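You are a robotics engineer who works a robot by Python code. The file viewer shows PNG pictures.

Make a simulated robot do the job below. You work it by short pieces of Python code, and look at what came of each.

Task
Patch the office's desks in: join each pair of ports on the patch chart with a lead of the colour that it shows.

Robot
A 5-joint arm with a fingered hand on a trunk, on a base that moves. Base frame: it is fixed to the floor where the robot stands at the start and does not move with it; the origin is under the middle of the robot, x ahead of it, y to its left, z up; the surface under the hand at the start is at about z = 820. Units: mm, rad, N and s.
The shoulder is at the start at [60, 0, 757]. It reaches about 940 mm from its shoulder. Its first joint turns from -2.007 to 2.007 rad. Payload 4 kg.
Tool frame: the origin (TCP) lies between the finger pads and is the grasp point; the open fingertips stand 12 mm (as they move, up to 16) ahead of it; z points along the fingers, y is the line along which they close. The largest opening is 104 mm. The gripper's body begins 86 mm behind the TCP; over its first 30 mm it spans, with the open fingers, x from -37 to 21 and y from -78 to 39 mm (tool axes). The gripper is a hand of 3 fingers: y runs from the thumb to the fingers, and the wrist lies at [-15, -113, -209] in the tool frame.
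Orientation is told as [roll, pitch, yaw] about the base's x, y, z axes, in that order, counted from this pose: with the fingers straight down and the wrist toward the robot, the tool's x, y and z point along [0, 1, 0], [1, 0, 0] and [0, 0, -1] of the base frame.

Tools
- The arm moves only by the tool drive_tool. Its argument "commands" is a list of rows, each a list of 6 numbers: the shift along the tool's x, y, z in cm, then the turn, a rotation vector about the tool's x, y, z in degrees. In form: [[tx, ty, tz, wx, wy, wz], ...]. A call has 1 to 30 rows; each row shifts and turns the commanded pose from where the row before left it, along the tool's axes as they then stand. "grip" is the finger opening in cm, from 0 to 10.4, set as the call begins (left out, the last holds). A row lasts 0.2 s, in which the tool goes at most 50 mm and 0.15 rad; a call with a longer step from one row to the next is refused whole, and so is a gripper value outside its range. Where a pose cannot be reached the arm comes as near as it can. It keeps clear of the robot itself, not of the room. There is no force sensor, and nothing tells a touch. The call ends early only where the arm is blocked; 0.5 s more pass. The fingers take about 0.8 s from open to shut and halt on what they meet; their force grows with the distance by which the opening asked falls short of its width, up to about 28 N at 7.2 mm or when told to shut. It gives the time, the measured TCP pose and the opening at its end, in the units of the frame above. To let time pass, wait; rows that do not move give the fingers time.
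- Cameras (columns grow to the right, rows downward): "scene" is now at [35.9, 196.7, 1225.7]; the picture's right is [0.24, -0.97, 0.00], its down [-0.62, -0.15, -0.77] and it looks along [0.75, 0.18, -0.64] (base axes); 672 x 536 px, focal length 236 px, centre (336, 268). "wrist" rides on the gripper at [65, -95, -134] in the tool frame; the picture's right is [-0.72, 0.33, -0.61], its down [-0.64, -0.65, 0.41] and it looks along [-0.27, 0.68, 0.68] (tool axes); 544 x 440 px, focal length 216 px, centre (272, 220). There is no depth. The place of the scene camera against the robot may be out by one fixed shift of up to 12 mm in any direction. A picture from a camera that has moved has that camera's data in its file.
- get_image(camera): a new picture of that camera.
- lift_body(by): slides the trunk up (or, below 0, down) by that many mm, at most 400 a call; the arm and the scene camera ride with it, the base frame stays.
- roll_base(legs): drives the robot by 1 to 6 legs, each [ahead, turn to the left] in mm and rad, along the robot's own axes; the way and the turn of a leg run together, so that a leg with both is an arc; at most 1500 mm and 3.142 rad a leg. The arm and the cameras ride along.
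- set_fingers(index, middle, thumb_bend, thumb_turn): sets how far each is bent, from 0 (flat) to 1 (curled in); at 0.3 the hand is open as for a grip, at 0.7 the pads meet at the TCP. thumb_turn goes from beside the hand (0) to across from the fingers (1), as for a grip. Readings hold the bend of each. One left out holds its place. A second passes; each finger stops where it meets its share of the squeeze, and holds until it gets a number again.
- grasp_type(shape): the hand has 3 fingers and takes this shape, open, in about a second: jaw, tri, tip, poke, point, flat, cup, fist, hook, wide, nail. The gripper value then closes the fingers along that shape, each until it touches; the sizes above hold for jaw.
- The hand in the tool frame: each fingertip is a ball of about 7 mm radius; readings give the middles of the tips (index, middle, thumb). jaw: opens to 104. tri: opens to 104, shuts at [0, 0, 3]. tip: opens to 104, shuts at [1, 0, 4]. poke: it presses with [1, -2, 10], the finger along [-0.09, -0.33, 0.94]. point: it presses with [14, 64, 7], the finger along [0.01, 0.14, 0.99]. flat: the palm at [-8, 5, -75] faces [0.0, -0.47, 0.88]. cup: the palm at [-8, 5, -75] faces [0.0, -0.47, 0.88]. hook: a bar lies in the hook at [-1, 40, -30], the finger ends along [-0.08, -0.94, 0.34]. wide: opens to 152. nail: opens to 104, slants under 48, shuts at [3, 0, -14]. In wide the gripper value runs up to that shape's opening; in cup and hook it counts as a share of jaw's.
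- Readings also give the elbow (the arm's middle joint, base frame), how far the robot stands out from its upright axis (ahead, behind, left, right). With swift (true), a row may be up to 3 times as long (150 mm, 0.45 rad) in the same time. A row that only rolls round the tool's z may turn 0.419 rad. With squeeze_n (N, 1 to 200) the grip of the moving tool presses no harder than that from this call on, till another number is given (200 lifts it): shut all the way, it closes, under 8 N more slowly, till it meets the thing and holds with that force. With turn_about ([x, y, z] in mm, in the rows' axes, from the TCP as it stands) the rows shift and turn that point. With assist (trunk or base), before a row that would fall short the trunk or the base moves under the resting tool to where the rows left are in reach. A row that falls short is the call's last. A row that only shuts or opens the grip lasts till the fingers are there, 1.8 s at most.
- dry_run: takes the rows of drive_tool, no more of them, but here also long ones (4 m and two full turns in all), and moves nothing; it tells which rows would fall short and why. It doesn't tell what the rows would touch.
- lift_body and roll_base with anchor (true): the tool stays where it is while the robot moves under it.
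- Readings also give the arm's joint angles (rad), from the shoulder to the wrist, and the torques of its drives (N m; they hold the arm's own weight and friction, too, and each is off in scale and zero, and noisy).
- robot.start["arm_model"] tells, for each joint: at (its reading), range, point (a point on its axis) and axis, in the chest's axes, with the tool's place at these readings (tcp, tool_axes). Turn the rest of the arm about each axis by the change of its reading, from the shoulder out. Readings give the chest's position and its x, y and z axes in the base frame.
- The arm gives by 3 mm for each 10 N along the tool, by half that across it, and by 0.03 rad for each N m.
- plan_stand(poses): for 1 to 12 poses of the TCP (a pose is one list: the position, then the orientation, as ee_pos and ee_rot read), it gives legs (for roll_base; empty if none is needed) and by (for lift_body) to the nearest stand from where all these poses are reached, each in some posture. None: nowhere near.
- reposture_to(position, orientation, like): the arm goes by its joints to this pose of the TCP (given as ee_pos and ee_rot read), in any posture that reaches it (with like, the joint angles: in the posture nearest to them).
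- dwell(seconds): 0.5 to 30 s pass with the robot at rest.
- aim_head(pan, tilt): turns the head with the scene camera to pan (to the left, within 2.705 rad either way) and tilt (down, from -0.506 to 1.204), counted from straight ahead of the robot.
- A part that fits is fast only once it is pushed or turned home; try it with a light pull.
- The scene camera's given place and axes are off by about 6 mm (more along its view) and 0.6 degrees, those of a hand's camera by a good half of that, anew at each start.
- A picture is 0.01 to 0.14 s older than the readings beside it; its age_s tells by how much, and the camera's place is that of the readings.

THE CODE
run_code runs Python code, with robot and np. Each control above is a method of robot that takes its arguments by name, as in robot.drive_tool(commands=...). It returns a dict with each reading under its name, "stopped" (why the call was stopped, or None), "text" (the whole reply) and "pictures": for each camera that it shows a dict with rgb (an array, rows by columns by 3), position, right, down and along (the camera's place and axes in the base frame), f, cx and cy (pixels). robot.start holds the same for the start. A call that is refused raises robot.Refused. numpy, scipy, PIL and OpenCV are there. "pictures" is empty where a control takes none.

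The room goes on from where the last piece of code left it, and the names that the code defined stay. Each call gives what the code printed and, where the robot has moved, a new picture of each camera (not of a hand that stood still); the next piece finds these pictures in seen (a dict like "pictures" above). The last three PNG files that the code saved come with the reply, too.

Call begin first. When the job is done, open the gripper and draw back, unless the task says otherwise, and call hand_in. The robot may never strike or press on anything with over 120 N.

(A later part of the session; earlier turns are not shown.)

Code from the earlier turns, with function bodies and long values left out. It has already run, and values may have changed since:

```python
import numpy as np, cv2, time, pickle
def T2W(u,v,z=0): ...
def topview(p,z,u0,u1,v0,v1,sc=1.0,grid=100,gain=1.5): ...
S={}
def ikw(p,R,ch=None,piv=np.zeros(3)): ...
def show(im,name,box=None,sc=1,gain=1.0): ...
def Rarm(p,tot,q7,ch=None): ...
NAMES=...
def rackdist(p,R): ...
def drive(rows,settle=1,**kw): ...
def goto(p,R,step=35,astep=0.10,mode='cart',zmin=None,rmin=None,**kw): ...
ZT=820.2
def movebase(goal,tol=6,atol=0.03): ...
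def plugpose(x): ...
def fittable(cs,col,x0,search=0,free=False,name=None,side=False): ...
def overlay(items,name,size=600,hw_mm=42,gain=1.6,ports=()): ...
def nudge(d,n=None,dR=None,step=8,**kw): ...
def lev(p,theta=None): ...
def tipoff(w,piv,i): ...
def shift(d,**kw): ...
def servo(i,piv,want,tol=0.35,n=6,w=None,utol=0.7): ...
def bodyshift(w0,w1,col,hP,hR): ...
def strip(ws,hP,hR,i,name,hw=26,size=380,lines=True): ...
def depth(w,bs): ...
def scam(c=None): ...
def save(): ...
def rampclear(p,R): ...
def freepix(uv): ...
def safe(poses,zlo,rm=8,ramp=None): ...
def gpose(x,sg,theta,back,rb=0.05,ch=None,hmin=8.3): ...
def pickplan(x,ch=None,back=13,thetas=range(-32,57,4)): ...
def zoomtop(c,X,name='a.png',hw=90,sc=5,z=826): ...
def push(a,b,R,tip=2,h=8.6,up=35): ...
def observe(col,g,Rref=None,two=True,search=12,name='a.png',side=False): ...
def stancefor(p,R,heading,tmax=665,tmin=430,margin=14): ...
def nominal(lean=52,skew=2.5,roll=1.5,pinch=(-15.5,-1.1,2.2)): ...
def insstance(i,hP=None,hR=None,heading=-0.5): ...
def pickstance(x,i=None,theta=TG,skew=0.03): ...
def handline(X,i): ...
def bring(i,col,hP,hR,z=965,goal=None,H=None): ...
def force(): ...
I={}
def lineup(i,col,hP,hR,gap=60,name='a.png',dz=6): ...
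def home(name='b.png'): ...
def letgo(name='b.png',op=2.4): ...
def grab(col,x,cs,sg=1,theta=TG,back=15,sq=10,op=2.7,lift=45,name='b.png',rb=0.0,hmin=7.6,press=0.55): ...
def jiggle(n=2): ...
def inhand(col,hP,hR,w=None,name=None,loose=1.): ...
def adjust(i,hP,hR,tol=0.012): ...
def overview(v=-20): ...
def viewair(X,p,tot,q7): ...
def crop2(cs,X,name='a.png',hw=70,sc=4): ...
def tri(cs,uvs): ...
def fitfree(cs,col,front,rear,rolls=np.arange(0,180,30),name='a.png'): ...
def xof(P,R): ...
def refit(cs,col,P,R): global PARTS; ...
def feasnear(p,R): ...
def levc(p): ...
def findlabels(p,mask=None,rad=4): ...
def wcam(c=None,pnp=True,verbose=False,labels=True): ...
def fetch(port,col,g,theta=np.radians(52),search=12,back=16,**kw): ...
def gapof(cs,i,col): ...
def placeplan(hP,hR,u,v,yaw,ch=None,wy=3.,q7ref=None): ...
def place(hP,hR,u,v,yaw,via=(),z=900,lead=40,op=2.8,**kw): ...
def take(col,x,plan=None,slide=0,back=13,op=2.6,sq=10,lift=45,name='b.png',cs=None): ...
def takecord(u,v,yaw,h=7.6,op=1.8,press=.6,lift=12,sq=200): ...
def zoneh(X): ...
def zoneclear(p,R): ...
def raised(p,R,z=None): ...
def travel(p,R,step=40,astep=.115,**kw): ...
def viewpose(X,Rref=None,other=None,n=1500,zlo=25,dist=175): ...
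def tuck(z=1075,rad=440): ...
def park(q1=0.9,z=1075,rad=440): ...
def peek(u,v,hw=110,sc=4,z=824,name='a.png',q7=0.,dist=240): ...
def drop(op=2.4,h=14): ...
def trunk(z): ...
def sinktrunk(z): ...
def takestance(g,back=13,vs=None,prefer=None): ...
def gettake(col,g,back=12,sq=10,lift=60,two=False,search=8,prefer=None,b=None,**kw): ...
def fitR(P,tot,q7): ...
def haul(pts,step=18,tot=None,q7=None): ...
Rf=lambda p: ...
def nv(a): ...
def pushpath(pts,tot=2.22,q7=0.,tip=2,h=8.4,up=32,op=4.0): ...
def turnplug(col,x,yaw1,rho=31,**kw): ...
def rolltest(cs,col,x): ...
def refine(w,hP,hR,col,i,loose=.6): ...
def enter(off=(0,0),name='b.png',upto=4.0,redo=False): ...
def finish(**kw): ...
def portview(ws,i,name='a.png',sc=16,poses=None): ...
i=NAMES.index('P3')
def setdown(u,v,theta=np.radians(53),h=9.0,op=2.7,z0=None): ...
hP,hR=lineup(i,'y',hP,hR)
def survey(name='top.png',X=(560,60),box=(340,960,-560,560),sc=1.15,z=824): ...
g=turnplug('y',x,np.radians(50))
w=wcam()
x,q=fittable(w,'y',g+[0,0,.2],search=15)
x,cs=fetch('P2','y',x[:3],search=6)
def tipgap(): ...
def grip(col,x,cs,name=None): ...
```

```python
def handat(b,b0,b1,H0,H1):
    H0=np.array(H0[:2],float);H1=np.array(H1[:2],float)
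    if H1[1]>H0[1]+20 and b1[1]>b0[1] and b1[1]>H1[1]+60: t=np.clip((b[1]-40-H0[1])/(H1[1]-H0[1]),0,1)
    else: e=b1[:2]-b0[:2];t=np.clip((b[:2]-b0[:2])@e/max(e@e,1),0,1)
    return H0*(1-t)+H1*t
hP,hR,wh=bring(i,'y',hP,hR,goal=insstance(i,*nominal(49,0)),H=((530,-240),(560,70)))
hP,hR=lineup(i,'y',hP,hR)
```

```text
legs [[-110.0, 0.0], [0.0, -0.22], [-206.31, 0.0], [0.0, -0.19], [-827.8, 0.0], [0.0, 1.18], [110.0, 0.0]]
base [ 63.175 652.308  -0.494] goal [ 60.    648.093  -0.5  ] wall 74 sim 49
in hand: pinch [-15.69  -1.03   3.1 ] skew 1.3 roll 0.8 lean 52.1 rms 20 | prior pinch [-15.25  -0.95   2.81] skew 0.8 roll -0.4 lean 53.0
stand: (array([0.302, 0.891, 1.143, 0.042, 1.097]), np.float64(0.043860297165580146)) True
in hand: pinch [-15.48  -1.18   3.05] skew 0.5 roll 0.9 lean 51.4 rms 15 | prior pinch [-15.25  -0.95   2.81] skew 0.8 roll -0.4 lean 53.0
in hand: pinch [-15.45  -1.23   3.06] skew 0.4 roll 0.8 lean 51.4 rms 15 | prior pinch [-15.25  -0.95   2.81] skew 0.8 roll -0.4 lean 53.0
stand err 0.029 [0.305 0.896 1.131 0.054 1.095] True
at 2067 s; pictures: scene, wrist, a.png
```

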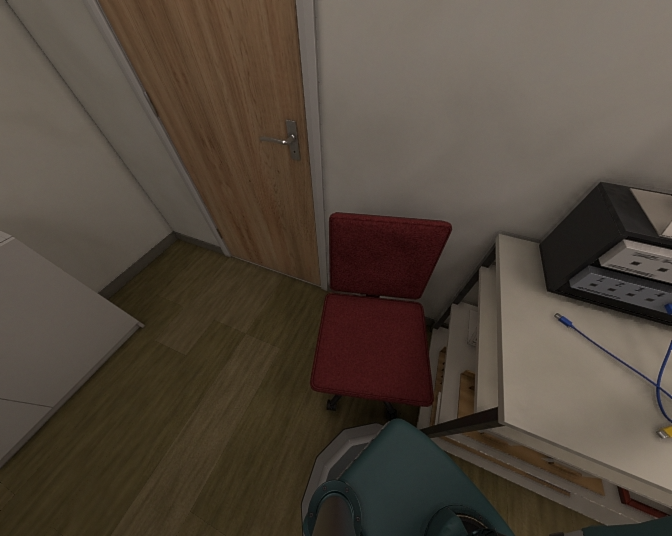

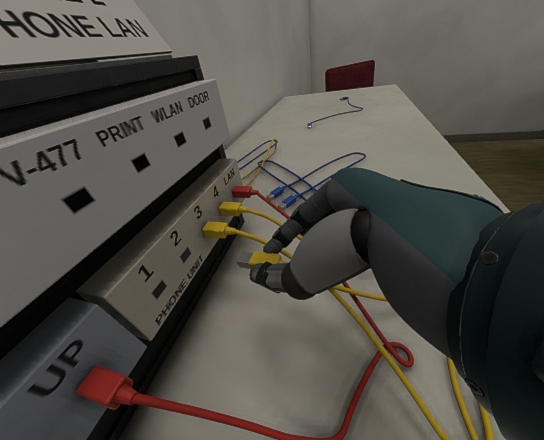

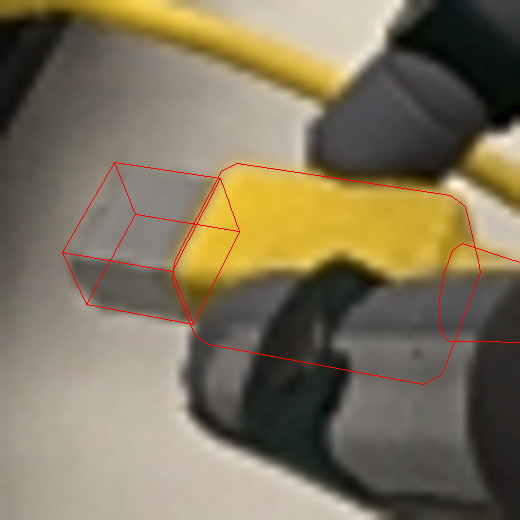

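```python
ok=finish(off=(-0.3,-0.1))
if not ok: portview([I['w0'],I['w']],i,'b.png')
else: c=overview(60)
```

```text
near fit: pinch [-15.5   -1.29   3.18] skew 0.6 roll 1.1 lean 50.4 rms 21 tip moved [0.11 0.   0.38]
start [-1.993 -0.13  -0.705] F -0.6 ports 15 opening 11.5
  [-1.395  0.022  0.266] [-0.39   0.     0.034] depth -1.0 F -0.2
  [-0.126  0.01   0.079] [-0.374  0.022 -0.037] depth 0.2 F 0.4
  [ 2.24   0.396 -0.79 ] [-0.247 -0.503  1.127] depth 2.5 F 2.7
  [ 3.485 -0.616  0.097] [-0.132  0.32  -0.452] depth 3.6 F 2.6
  [ 3.862 -1.267 -0.841] [-1.333 -1.851  0.147] depth 5.1 F -1.0
  [8.946 0.192 0.099] [-21.913   0.128   0.852] depth 29.8 F -0.3
  [12.092 -0.375 -0.452] [-15.962 -18.321  21.505] depth 27.3 F -0.6
NOT IN
at 2080 s; pictures: scene, wrist, a.png, b.png
```

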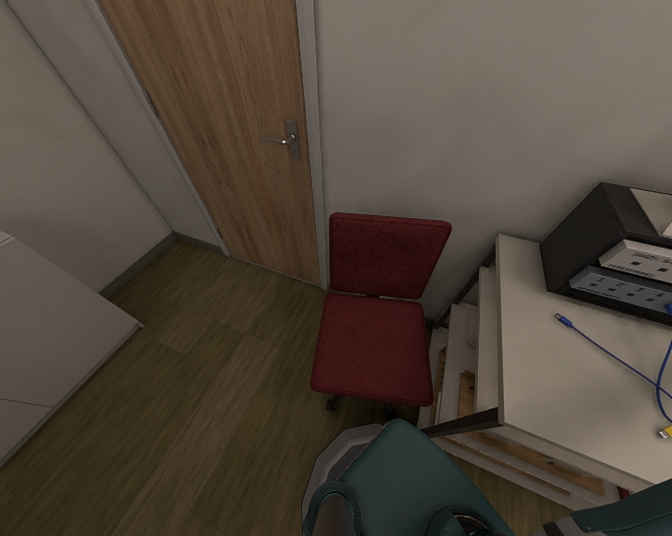

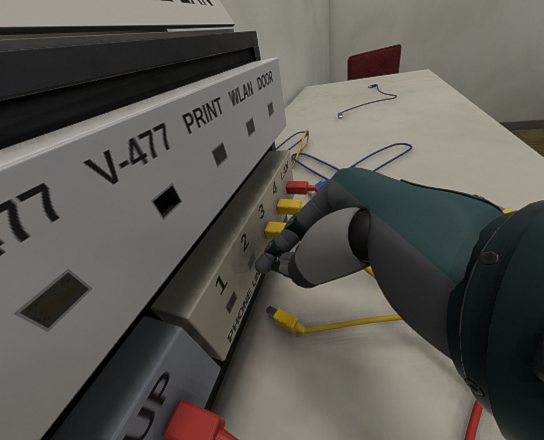

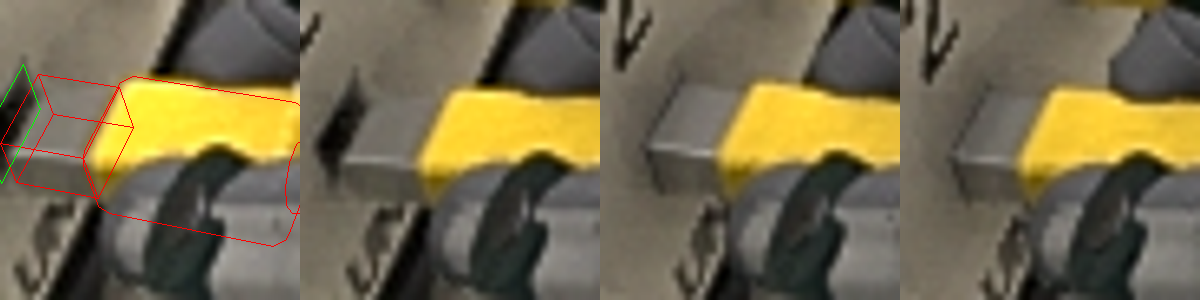

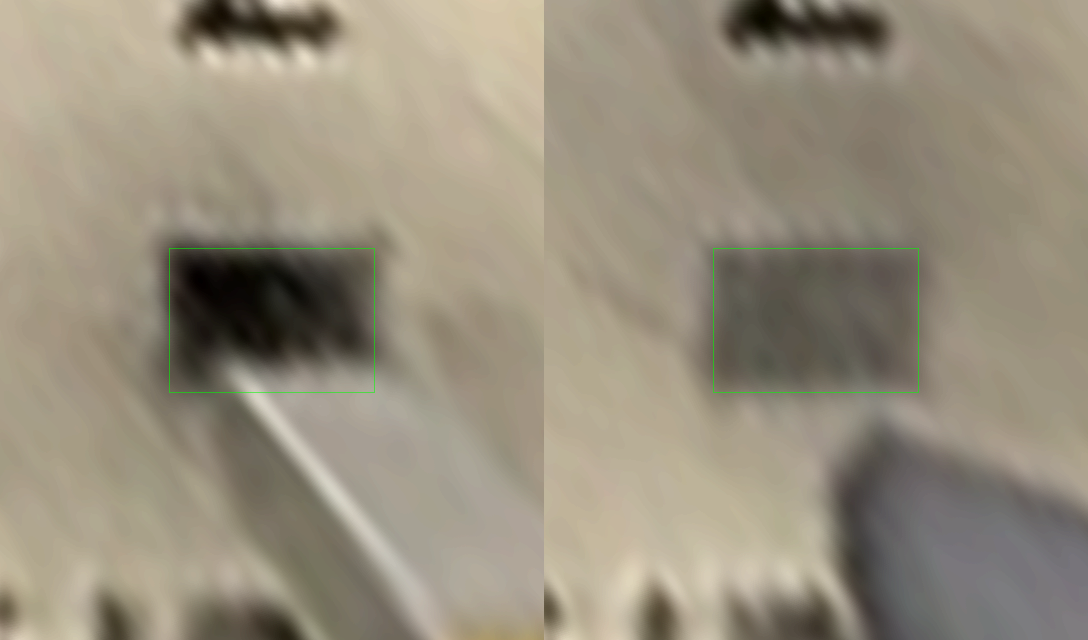

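```python
nudge(T2W(-40,0,25),step=12);drive([[0]*6],grip=2.4,squeeze_n=200);w=peek(690,50,hw=100,sc=4)
```

```text
at 2086 s; pictures: scene, wrist, a.png
```

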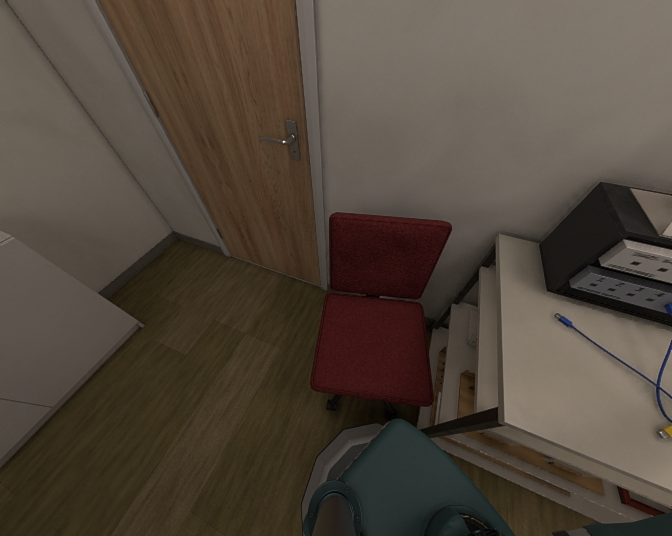

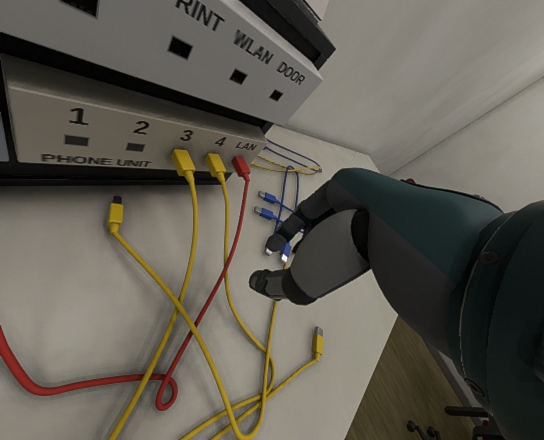

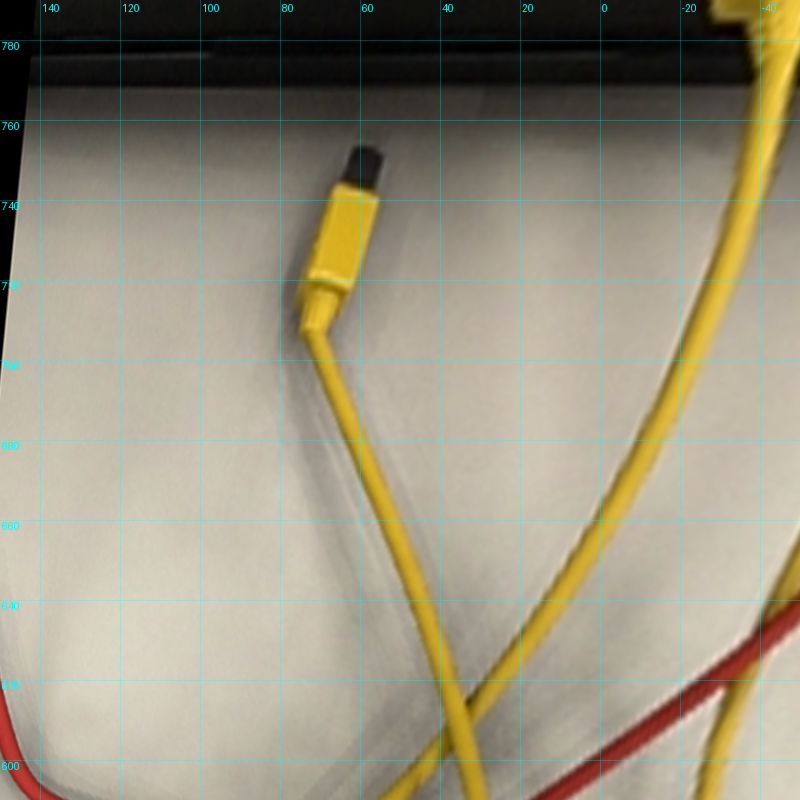

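```python
g=np.array([738,62,np.radians(-18),0,0,0]);x,cs=observe('y',g,Rref=gpose(g,1,np.radians(53),15)[1],two=False,name=None)
cs=[w]+cs;x=rolltest(cs,'y',x);print(x);overlay([(c,)+plugpose(x) for c in cs],'a.png',size=450,hw_mm=36);
```

```text
plug [737.5  62.2] yaw -18.3 lift 0.0 pitch 0.0 roll 0.0 rms 0.23
[(np.float64(0.145), 89), (np.float64(0.177), 80), (np.float64(0.224), -4), (np.float64(0.235), -5)]
[736.023  64.009  -0.29    4.702  -0.031   1.555]
at 2089 s; pictures: scene, wrist, a.png
```

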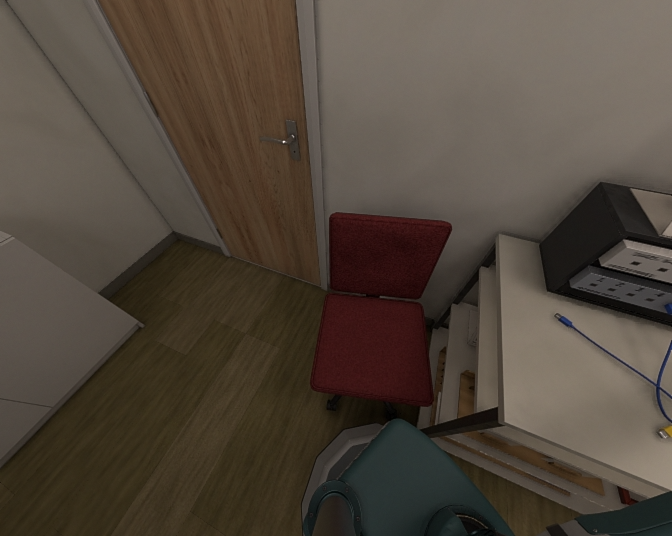

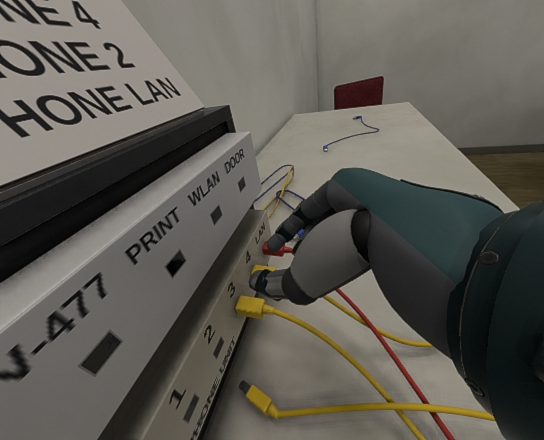

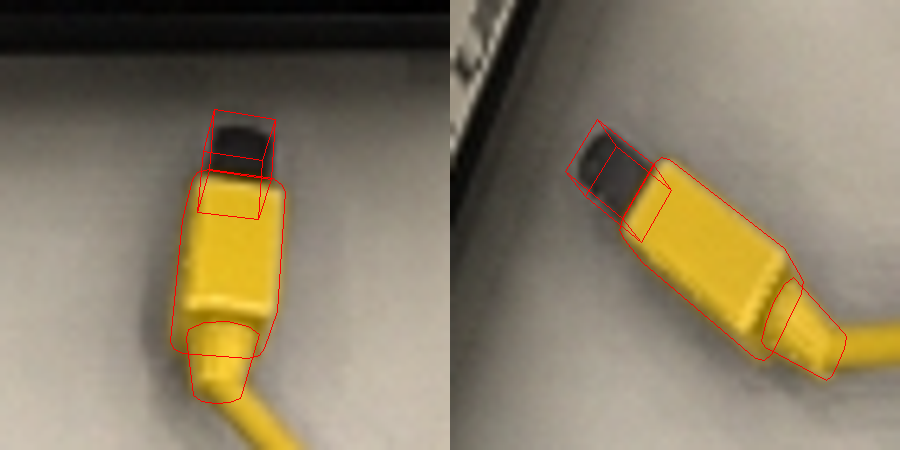

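```python
def tipover(x,side=1,theta=np.radians(53),op=4.4,back=13,R=None):
    "side 1: the index pushes to the plug's left; -1: the thumb pushes to its right"
    drive([[0]*6]*2,grip=op,squeeze_n=200);t=np.array(S['fingertips'][0 if side>0 else 2]);ce=x[:2]-back*nv(x[2]);m=side*nv(x[2]+np.pi/2)
    P=T2W(*(ce-20*m),ZT+10.5);Rr=lev(P,theta) if R is None else R
    for _ in range(3): Rr=lev(P-Rr@t,theta) if R is None else ikw(P-Rr@t,Rr)[2]
    p=P-Rr@t;travel(p+[0,0,28],Rr);w=wcam();nudge(p+[0,0,4]-w['tp'],step=8);w=wcam();nudge(p-w['tp'],step=4);w=wcam()
    nudge(T2W(*(6*m),0),step=3,settle=0);nudge(T2W(*(17*m),13),step=3);w2=wcam();nudge([0,0,25],step=10);w3=wcam()
    show(np.hstack([np.array(topview(c,828,ce[0]-50,ce[0]+50,ce[1]-50,ce[1]+50,3.5,20,1.6)) for c in(w,w2,w3)]),'b.png');return w3
w=tipover(np.array([738,62.3,-.3]))
```

```text
at 2098 s; pictures: scene, wrist, b.png
```

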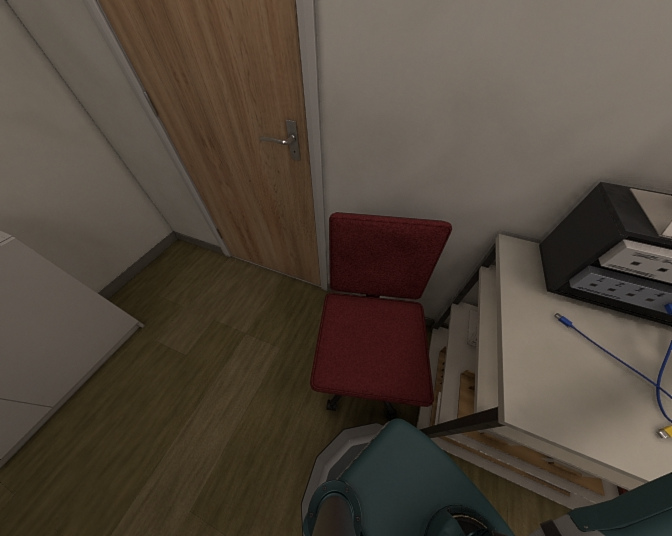

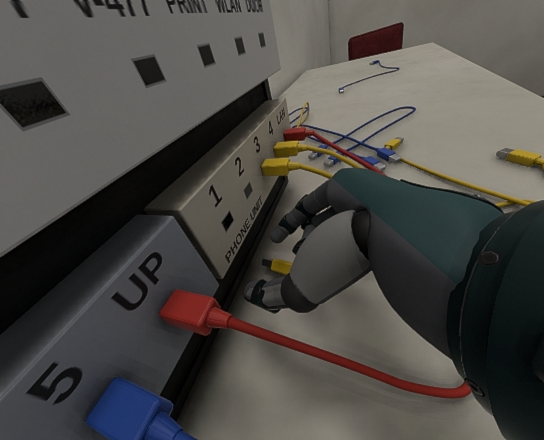

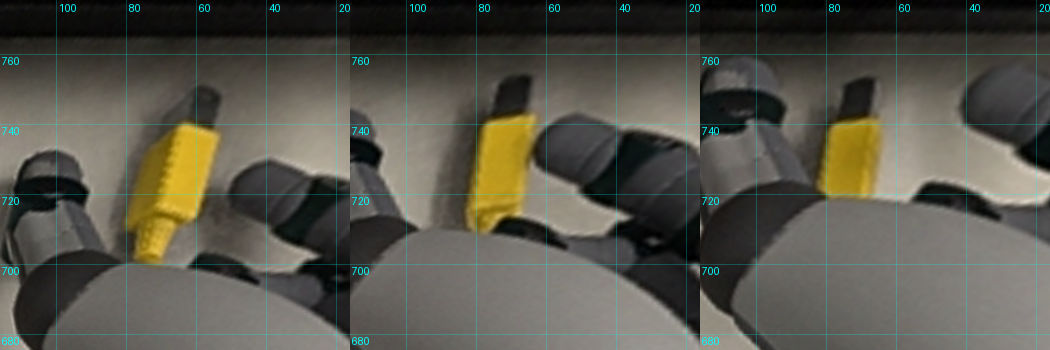

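```python
g=np.array([740,74,np.radians(-8),0,0,0]);w0=peek(700,70,hw=70,sc=4,name='b.png');x,cs=observe('y',g,Rref=gpose(g,1,np.radians(53),15)[1],two=False,name=None,search=5)
cs=[w0]+cs;x=rolltest(cs,'y',x);print(x);overlay([(c,)+plugpose(x) for c in cs],'a.png',size=450,hw_mm=36);
```

```text
plug [740.5  72.7] yaw -8.5 lift 0.0 pitch 0.0 roll 0.0 rms 0.19
[(np.float64(0.146), 48), (np.float64(0.169), -25), (np.float64(0.169), 10), (np.float64(0.185), 111)]
[738.108  73.185  -0.161   4.259   0.033   0.835]
at 2104 s; pictures: scene, wrist, b.png, a.png
```

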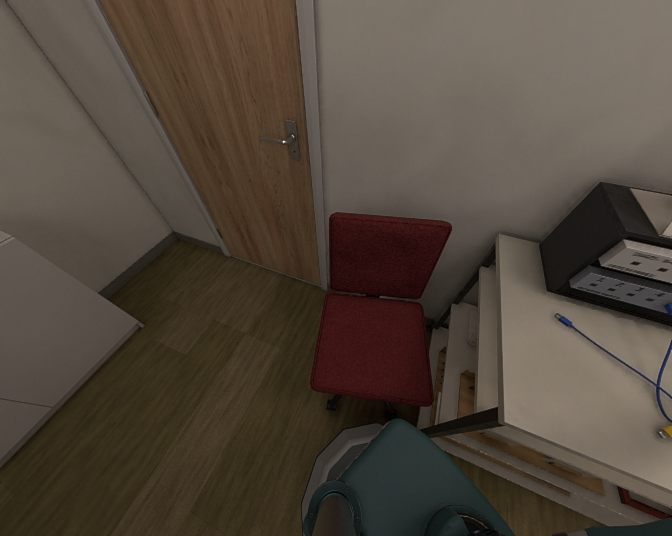

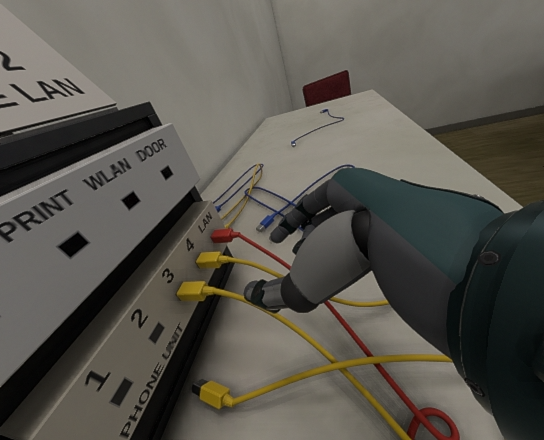

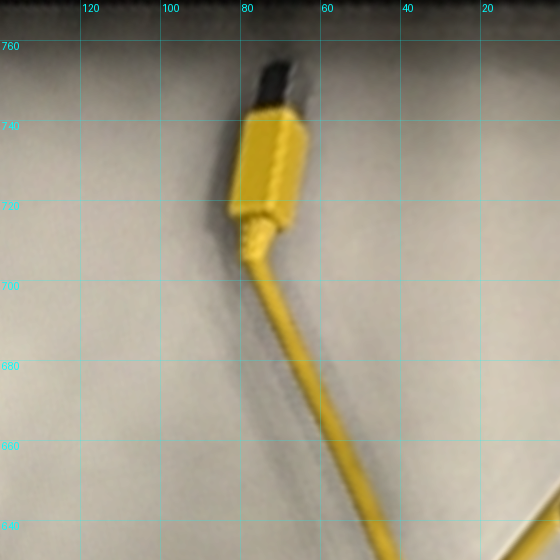

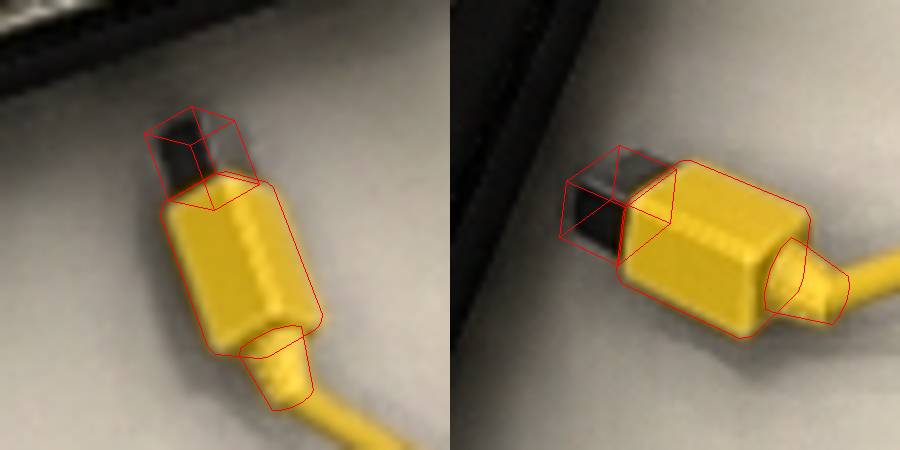

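```python
def stroke(x,side=1,h=19.3,theta=np.radians(53),op=4.4,back=13,R=None,a=17,b=16):
    drive([[0]*6]*2,grip=op,squeeze_n=200);t=np.array(S['fingertips'][0 if side>0 else 2]);ce=x[:2]-back*nv(x[2]);m=side*nv(x[2]+np.pi/2)
    P=T2W(*(ce-a*m),ZT+h+(0 if side>0 else 1.3));Rr=lev(P,theta) if R is None else R
    for _ in range(3): Rr=lev(P-Rr@t,theta) if R is None else ikw(P-Rr@t,Rr)[2]
    p=P-Rr@t;travel(p+[0,0,22],Rr);w=wcam();nudge(p+[0,0,3]-w['tp'],step=8);w=wcam();nudge(p-w['tp'],step=4);w=wcam()
    nudge(T2W(*((a+b)*m),0),step=3);w2=wcam();nudge([0,0,25],step=10);w3=wcam()
    show(np.hstack([np.array(topview(c,828,ce[0]-50,ce[0]+50,ce[1]-50,ce[1]+50,3.5,20,1.6)) for c in(w,w2,w3)]),'b.png');return w3
w=stroke(np.array([739.5,73,-.16]))
g=np.array([741,82,np.radians(0),0,0,0]);x,cs=observe('y',g,Rref=gpose(g,1,np.radians(53),15)[1],two=True,name=None,search=8)
x=rolltest(cs,'y',x);print(x,np.degrees(gpose(x,1,np.radians(53),15,0.)[2]));overlay([(c,)+plugpose(x) for c in cs],'a.png',size=450,hw_mm=36);
```

```text
Traceback (most recent call last):
  File "code146", line 9, in <module>
    g=np.array([741,82,np.radians(0),0,0,0]);x,cs=observe('y',g,Rref=gpose(g,1,np.radians(53),15)[1],two=True,name=None,search=8)
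                                                  ~~~~~~~^^^^^^^^^^^^^^^^^^^^^^^^^^^^^^^^^^^^^^^^^^^^^^^^^^^^^^^^^^^^^^^^^^^^^^^^
ValueError: no safe way
at 2115 s; pictures: scene, wrist, b.png
```

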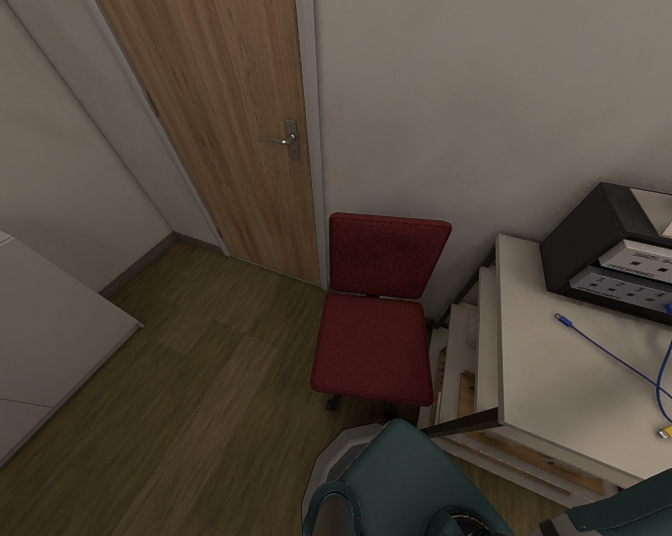

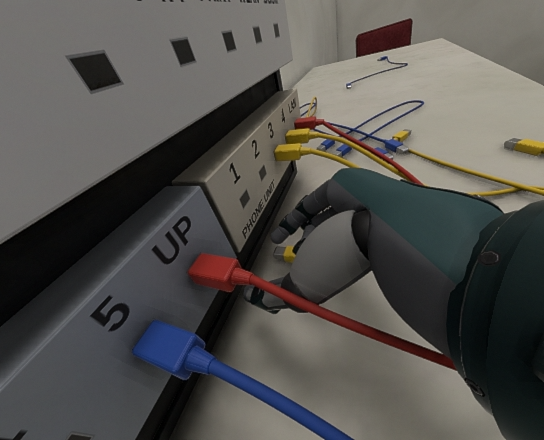

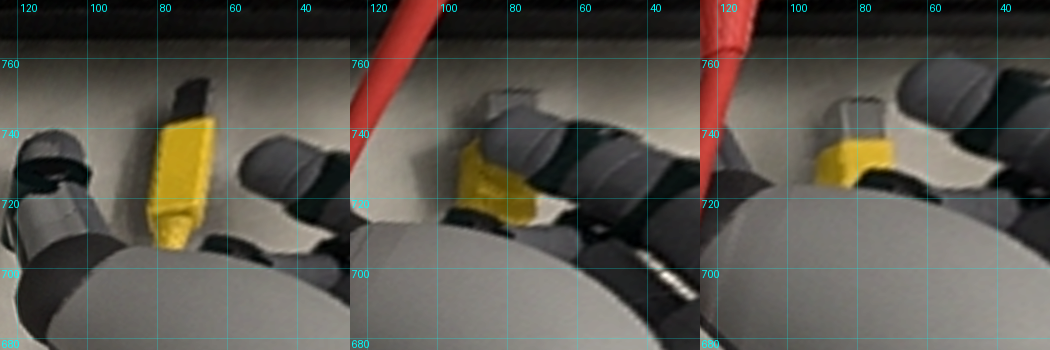

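```python
nudge(T2W(-5,-22,0),step=8,grip=2.7);nudge(T2W(-35,0,40),step=12)
g=np.array([737,83,np.radians(-3),0,0,0]);x,cs=observe('y',g,Rref=gpose(g,1,np.radians(53),15)[1],two=True,name='a.png',search=8)
gp,R,sk=gpose(x,1,np.radians(53),15,0.);print(x,np.degrees(sk),rackdist(gp,R),rackdist(gp+[0,0,45],R))
```

```text
SHORT row 1 (row 1: the arm can't take that pose from this posture; short by 8.0 mm and 0.035 rad)
plug [735.6  79.9] yaw 1.3 lift 0.1 pitch 0.4 roll -1.7 rms 0.13
[735.61   79.864   0.022   0.068   0.008  -0.029] -2.482348745003124 (np.float64(39.5416227160116), 1) (np.float64(19.849284263218877), 0)
at 2125 s; pictures: scene, wrist, a.png
```

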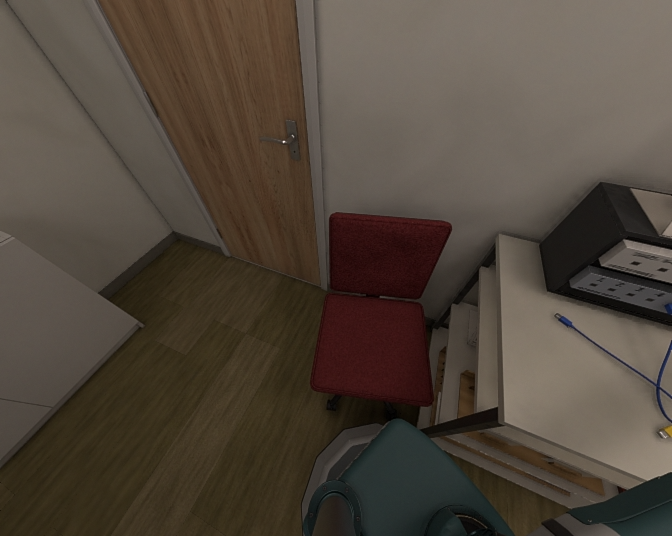

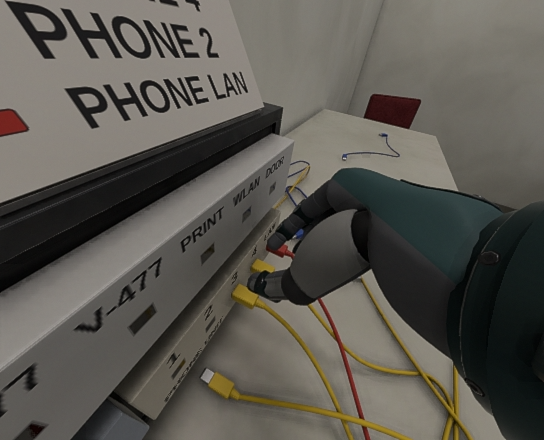

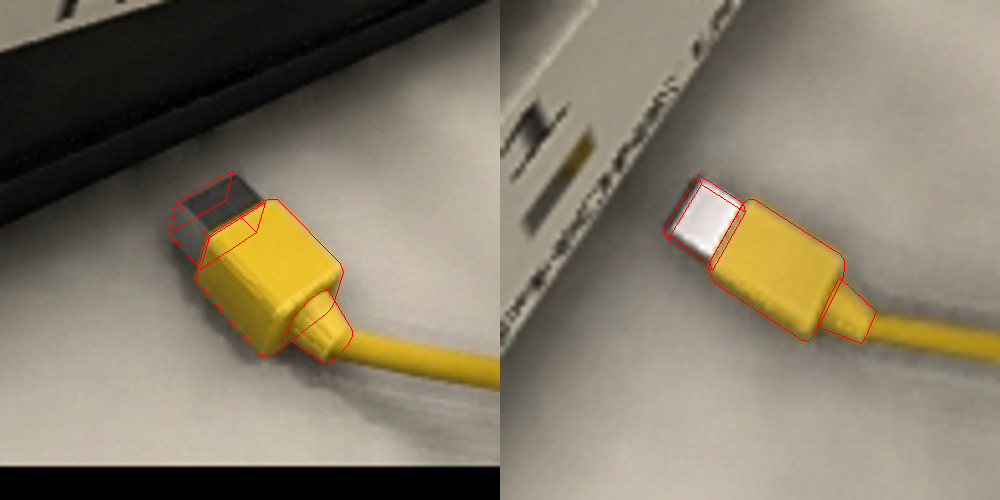

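```python
def home(name=None):
    i,col,hP,hR,piv,w0,off=[I[k] for k in('i','col','hP','hR','piv','w0','off')];w=I['w'];dep=[];Fs=[];done=False;sq=10;kw={};b0=0
    for k in range(16):
        t=tipoff(w,piv,i);e=np.r_[0,off]-t;e[1:]=np.clip(e[1:]*0.3,-.4,.4);e[0]=2.5
        shift(e,**kw);kw={};w=wcam();bs=bodyshift(w0,w,col,hP,hR);t=tipoff(w,piv,i);d=t[0]-bs[0]/1.05;dep.append(d);F=force();Fs.append(F)
        print(' ',np.round(t,1),np.round(bs,1),'depth %.1f F %.1f sq %d gap %.1f'%(d,F,sq,tipgap()))
        if tipgap()<22: break
        if d>11 and F>15 and len(dep)>1 and d-dep[-2]<0.5: done=True;break
        if F>24 or abs(bs[1])>3.5 or bs[0]>6.5: done=d>11.5;break
        if d>5 and sq<14 and F>7: sq=14;kw=dict(grip=0,squeeze_n=sq)
        elif d>5 and len(dep)>1 and d-dep[-2]<.5 and F-Fs[-2]<1.5 and bs[0]>2.5 and sq<26: sq+=5;kw=dict(grip=0,squeeze_n=sq)
    I['w']=w;return done
def grip(col,x,cs,name=None,lift=45):
    hP,hR=grab(col,x,cs,theta=np.radians(53),back=15,sq=10,name=name,press=1.15,hmin=7.3,lift=lift);hP,hR,w=inhand(col,hP,hR,name='b.png')
    assert tipgap()>24;return hP,hR
hP,hR=grip('y',x,cs,lift=25);nudge(T2W(-50,0,15),step=12)
p=T2W(660,60,925);goto(p,lev(p,np.radians(52)),step=20,rmin=15)
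hP,hR=lineup(i,'y',hP,hR)
```

```text
skew -2.5 q [ 0.292  0.988  1.268 -0.211  1.128]
before closing: pinch [-14.64   0.09   2.76] skew -2.5 roll -0.2 lean 53.2 wrist 1.0
opening 10.5 [[1.3, 9.5, 4.6], [1.7, -15.8, 3.2]]
in hand: pinch [-14.3   -2.93   2.83] skew -0.9 roll -2.4 lean 54.5 rms 17 | prior pinch [-14.54  -2.58   2.76] skew -0.3 roll -0.2 lean 53.2
in hand: pinch [-14.82  -2.27   2.41] skew -0.5 roll 3.1 lean 50.2 rms 18 | prior pinch [-14.54  -2.58   2.76] skew -0.3 roll -0.2 lean 53.2
in hand: pinch [-14.82  -2.31   2.44] skew -0.6 roll 2.9 lean 49.7 rms 18 | prior pinch [-14.54  -2.58   2.76] skew -0.3 roll -0.2 lean 53.2
stand err -0.010 [0.306 0.905 1.118 0.055 1.062] True
at 2139 s; pictures: scene, wrist, b.png, a.png
```

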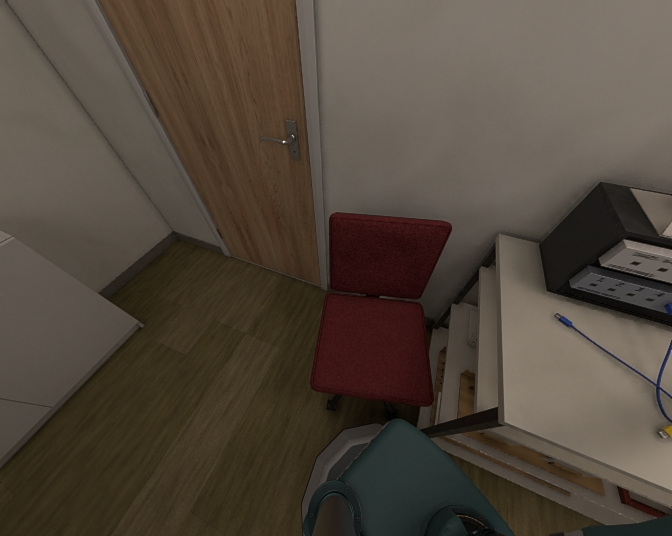

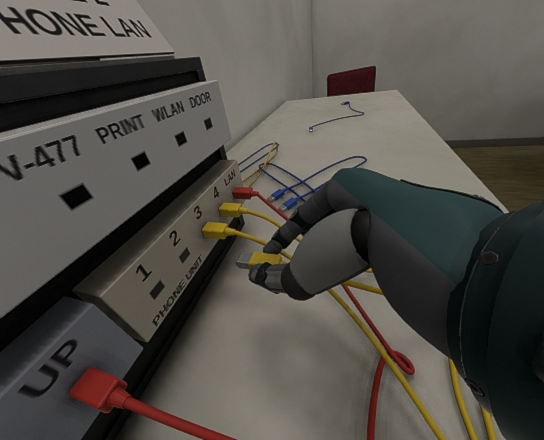

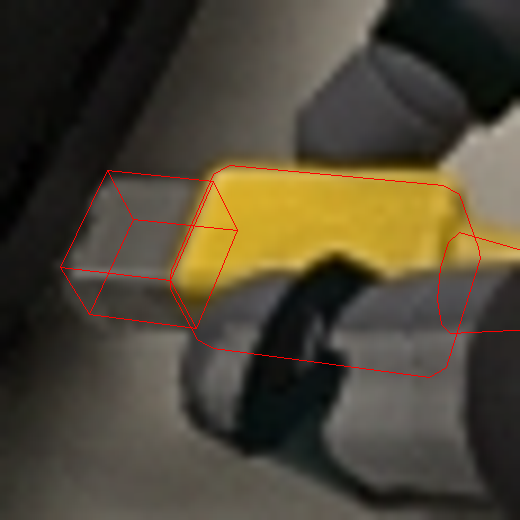

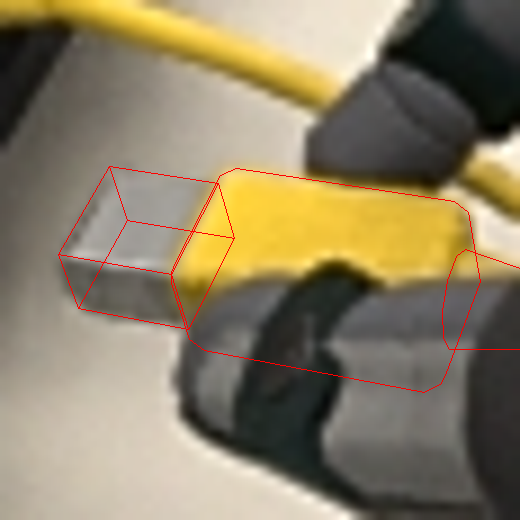

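```python
ok=finish(off=(-0.3,-0.1))
if not ok: portview([I['w0'],I['w']],i,'b.png')
else: c=overview(60)
```

```text
near fit: pinch [-14.89  -2.62   2.98] skew -0.8 roll 2.3 lean 51.0 rms 24 tip moved [-0.02  0.32 -1.19]
start [-3.568 -0.091 -0.07 ] F -0.1 ports 15 opening 10.2
  [-1.398 -0.92  -0.254] [-0.049  0.253 -0.468] depth -1.4 F -0.3
  [-0.255 -0.511 -0.215] [-0.034  0.318 -0.599] depth -0.2 F -0.5
  [ 2.098  0.428 -0.292] [ 0.308  0.258 -0.76 ] depth 1.8 F 1.4
  [ 2.952 -0.066 -0.275] [ 0.481  0.47  -1.349] depth 2.5 F 2.9
  [ 4.252 -0.078  0.995] [ 0.57   0.628 -2.681] depth 3.7 F 3.9
  [ 6.6 -0.5  0.8] [ 0.6  0.6 -2.4] depth 6.0 F 4.5 sq 10 gap 24.2
  [ 7.5 -0.7  0.4] [ 1.3  0.7 -2. ] depth 6.3 F 7.4 sq 10 gap 24.2
  [ 9.4 -0.8  0.1] [ 1.9  0.4 -1.6] depth 7.6 F 9.4 sq 14 gap 23.7
  [10.2 -1.   0.3] [ 2.5  0.6 -1.8] depth 7.9 F 14.0 sq 14 gap 23.4
  [12.4 -0.4  0.8] [ 4.4  1.  -2.1] depth 8.2 F 16.5 sq 14 gap 24.1
  [16.3  0.1  0.5] [ 3.9  1.1 -1.5] depth 12.6 F 11.6 sq 14 gap 23.1
  [17.  -0.6  0.5] [ 4.6  1.6 -0.8] depth 12.6 F 14.3 sq 14 gap 23.0
  [17.3 -1.3  0.5] [ 4.6  2.3 -1. ] depth 12.9 F 19.3 sq 14 gap 21.9
NOT IN
at 2154 s; pictures: scene, wrist, a.png, b.png
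```

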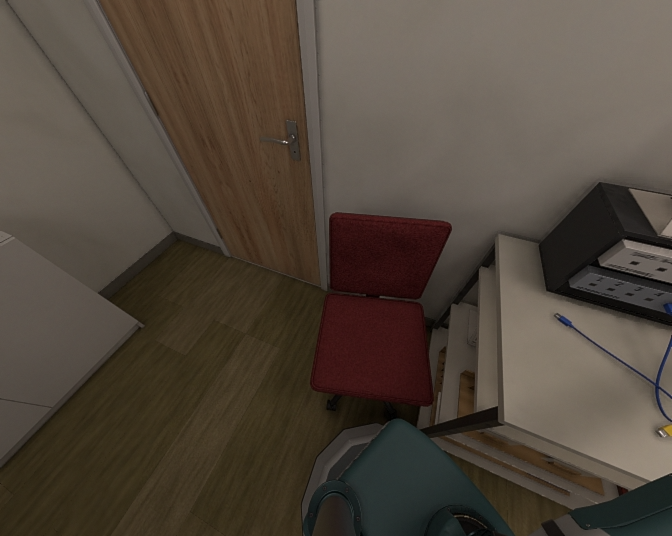

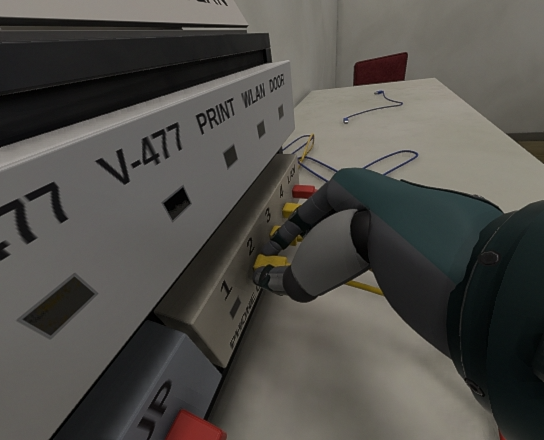

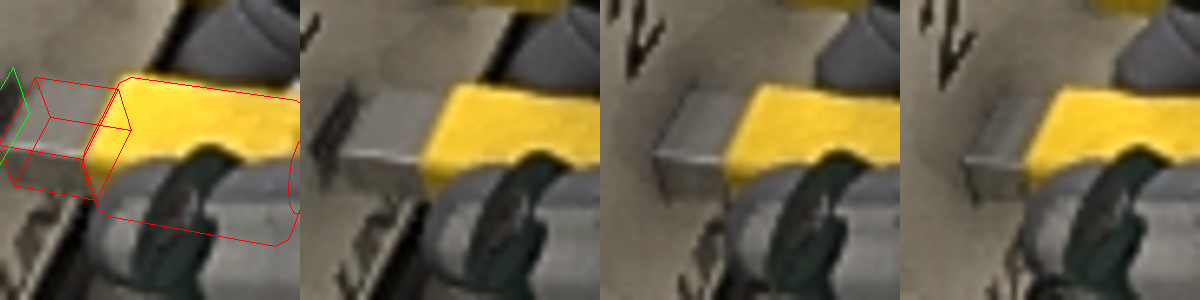

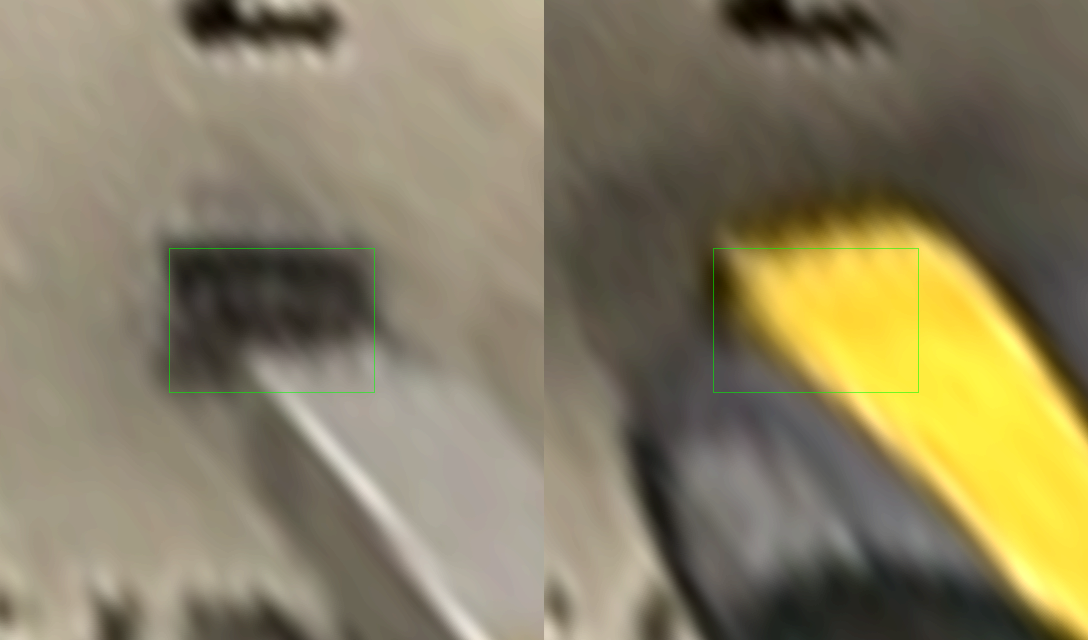

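```python
letgo();c=overview(60)
```

```text
pulled with 4.4 N [14.403  0.017 -0.683]
gap to the panel -0.5 0.2
goto off by [-0.085  5.915  2.5  ] 0.009
at 2178 s; pictures: scene, wrist, b.png, top.png
```

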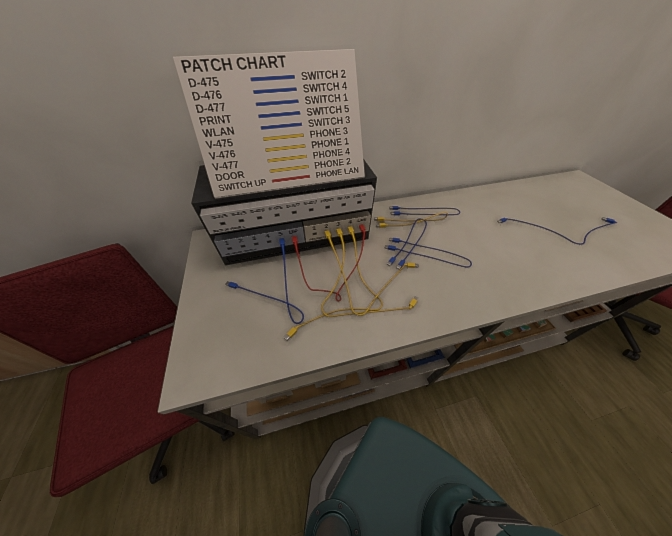

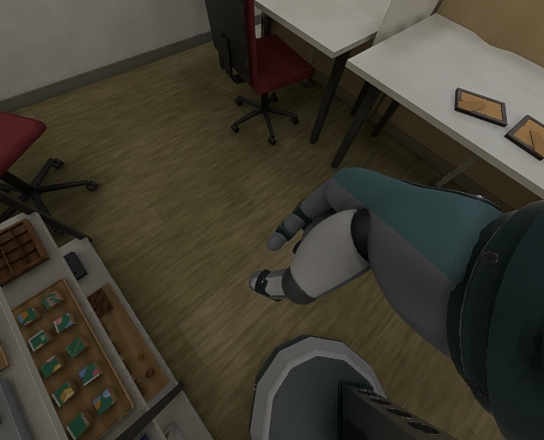

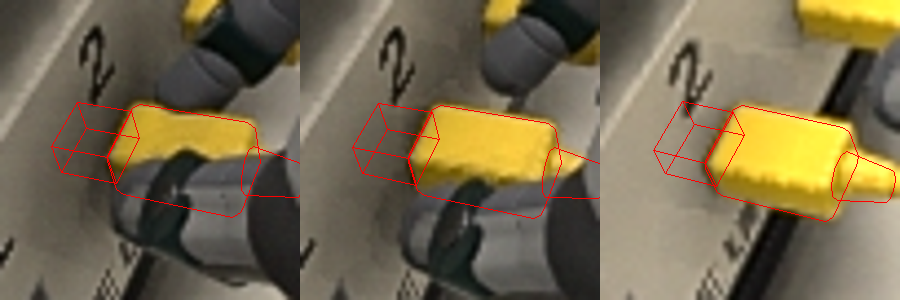

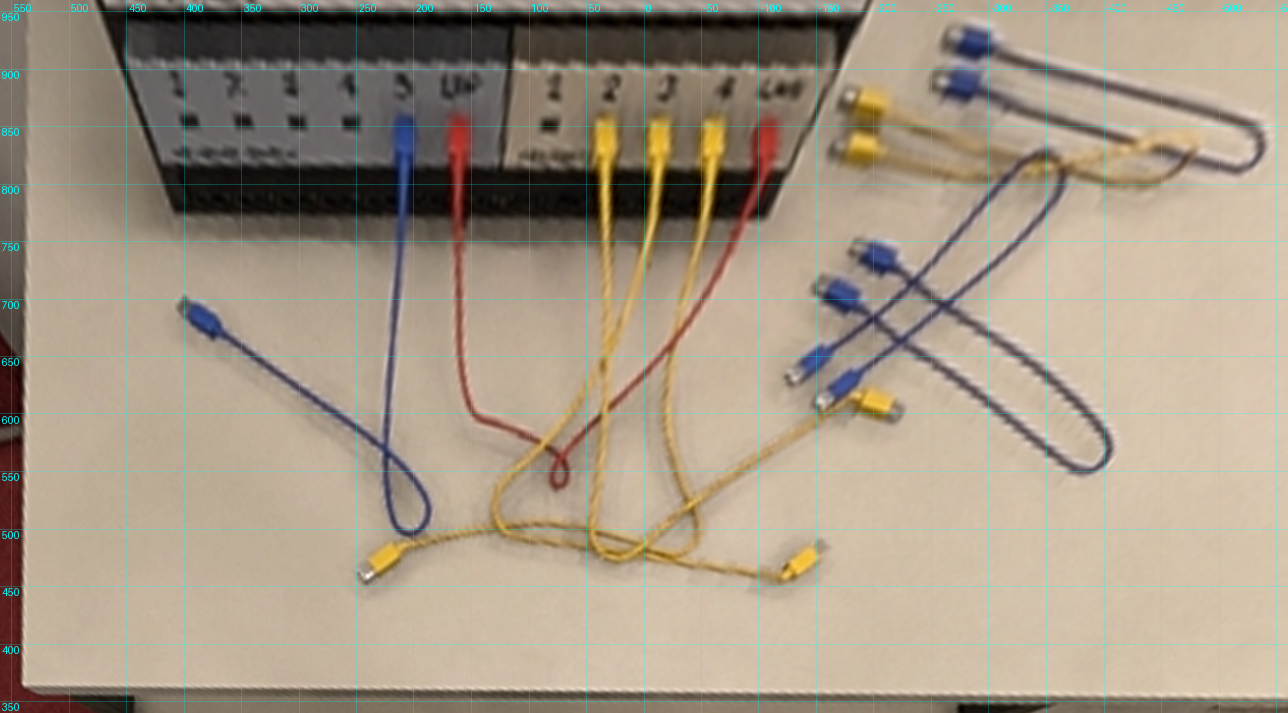

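```python
tuck();movebase(np.array([50,-420,0.]));w=peek(780,-330,hw=210,sc=2.6)
```

```text
at 2193 s; pictures: scene, wrist, a.png
```

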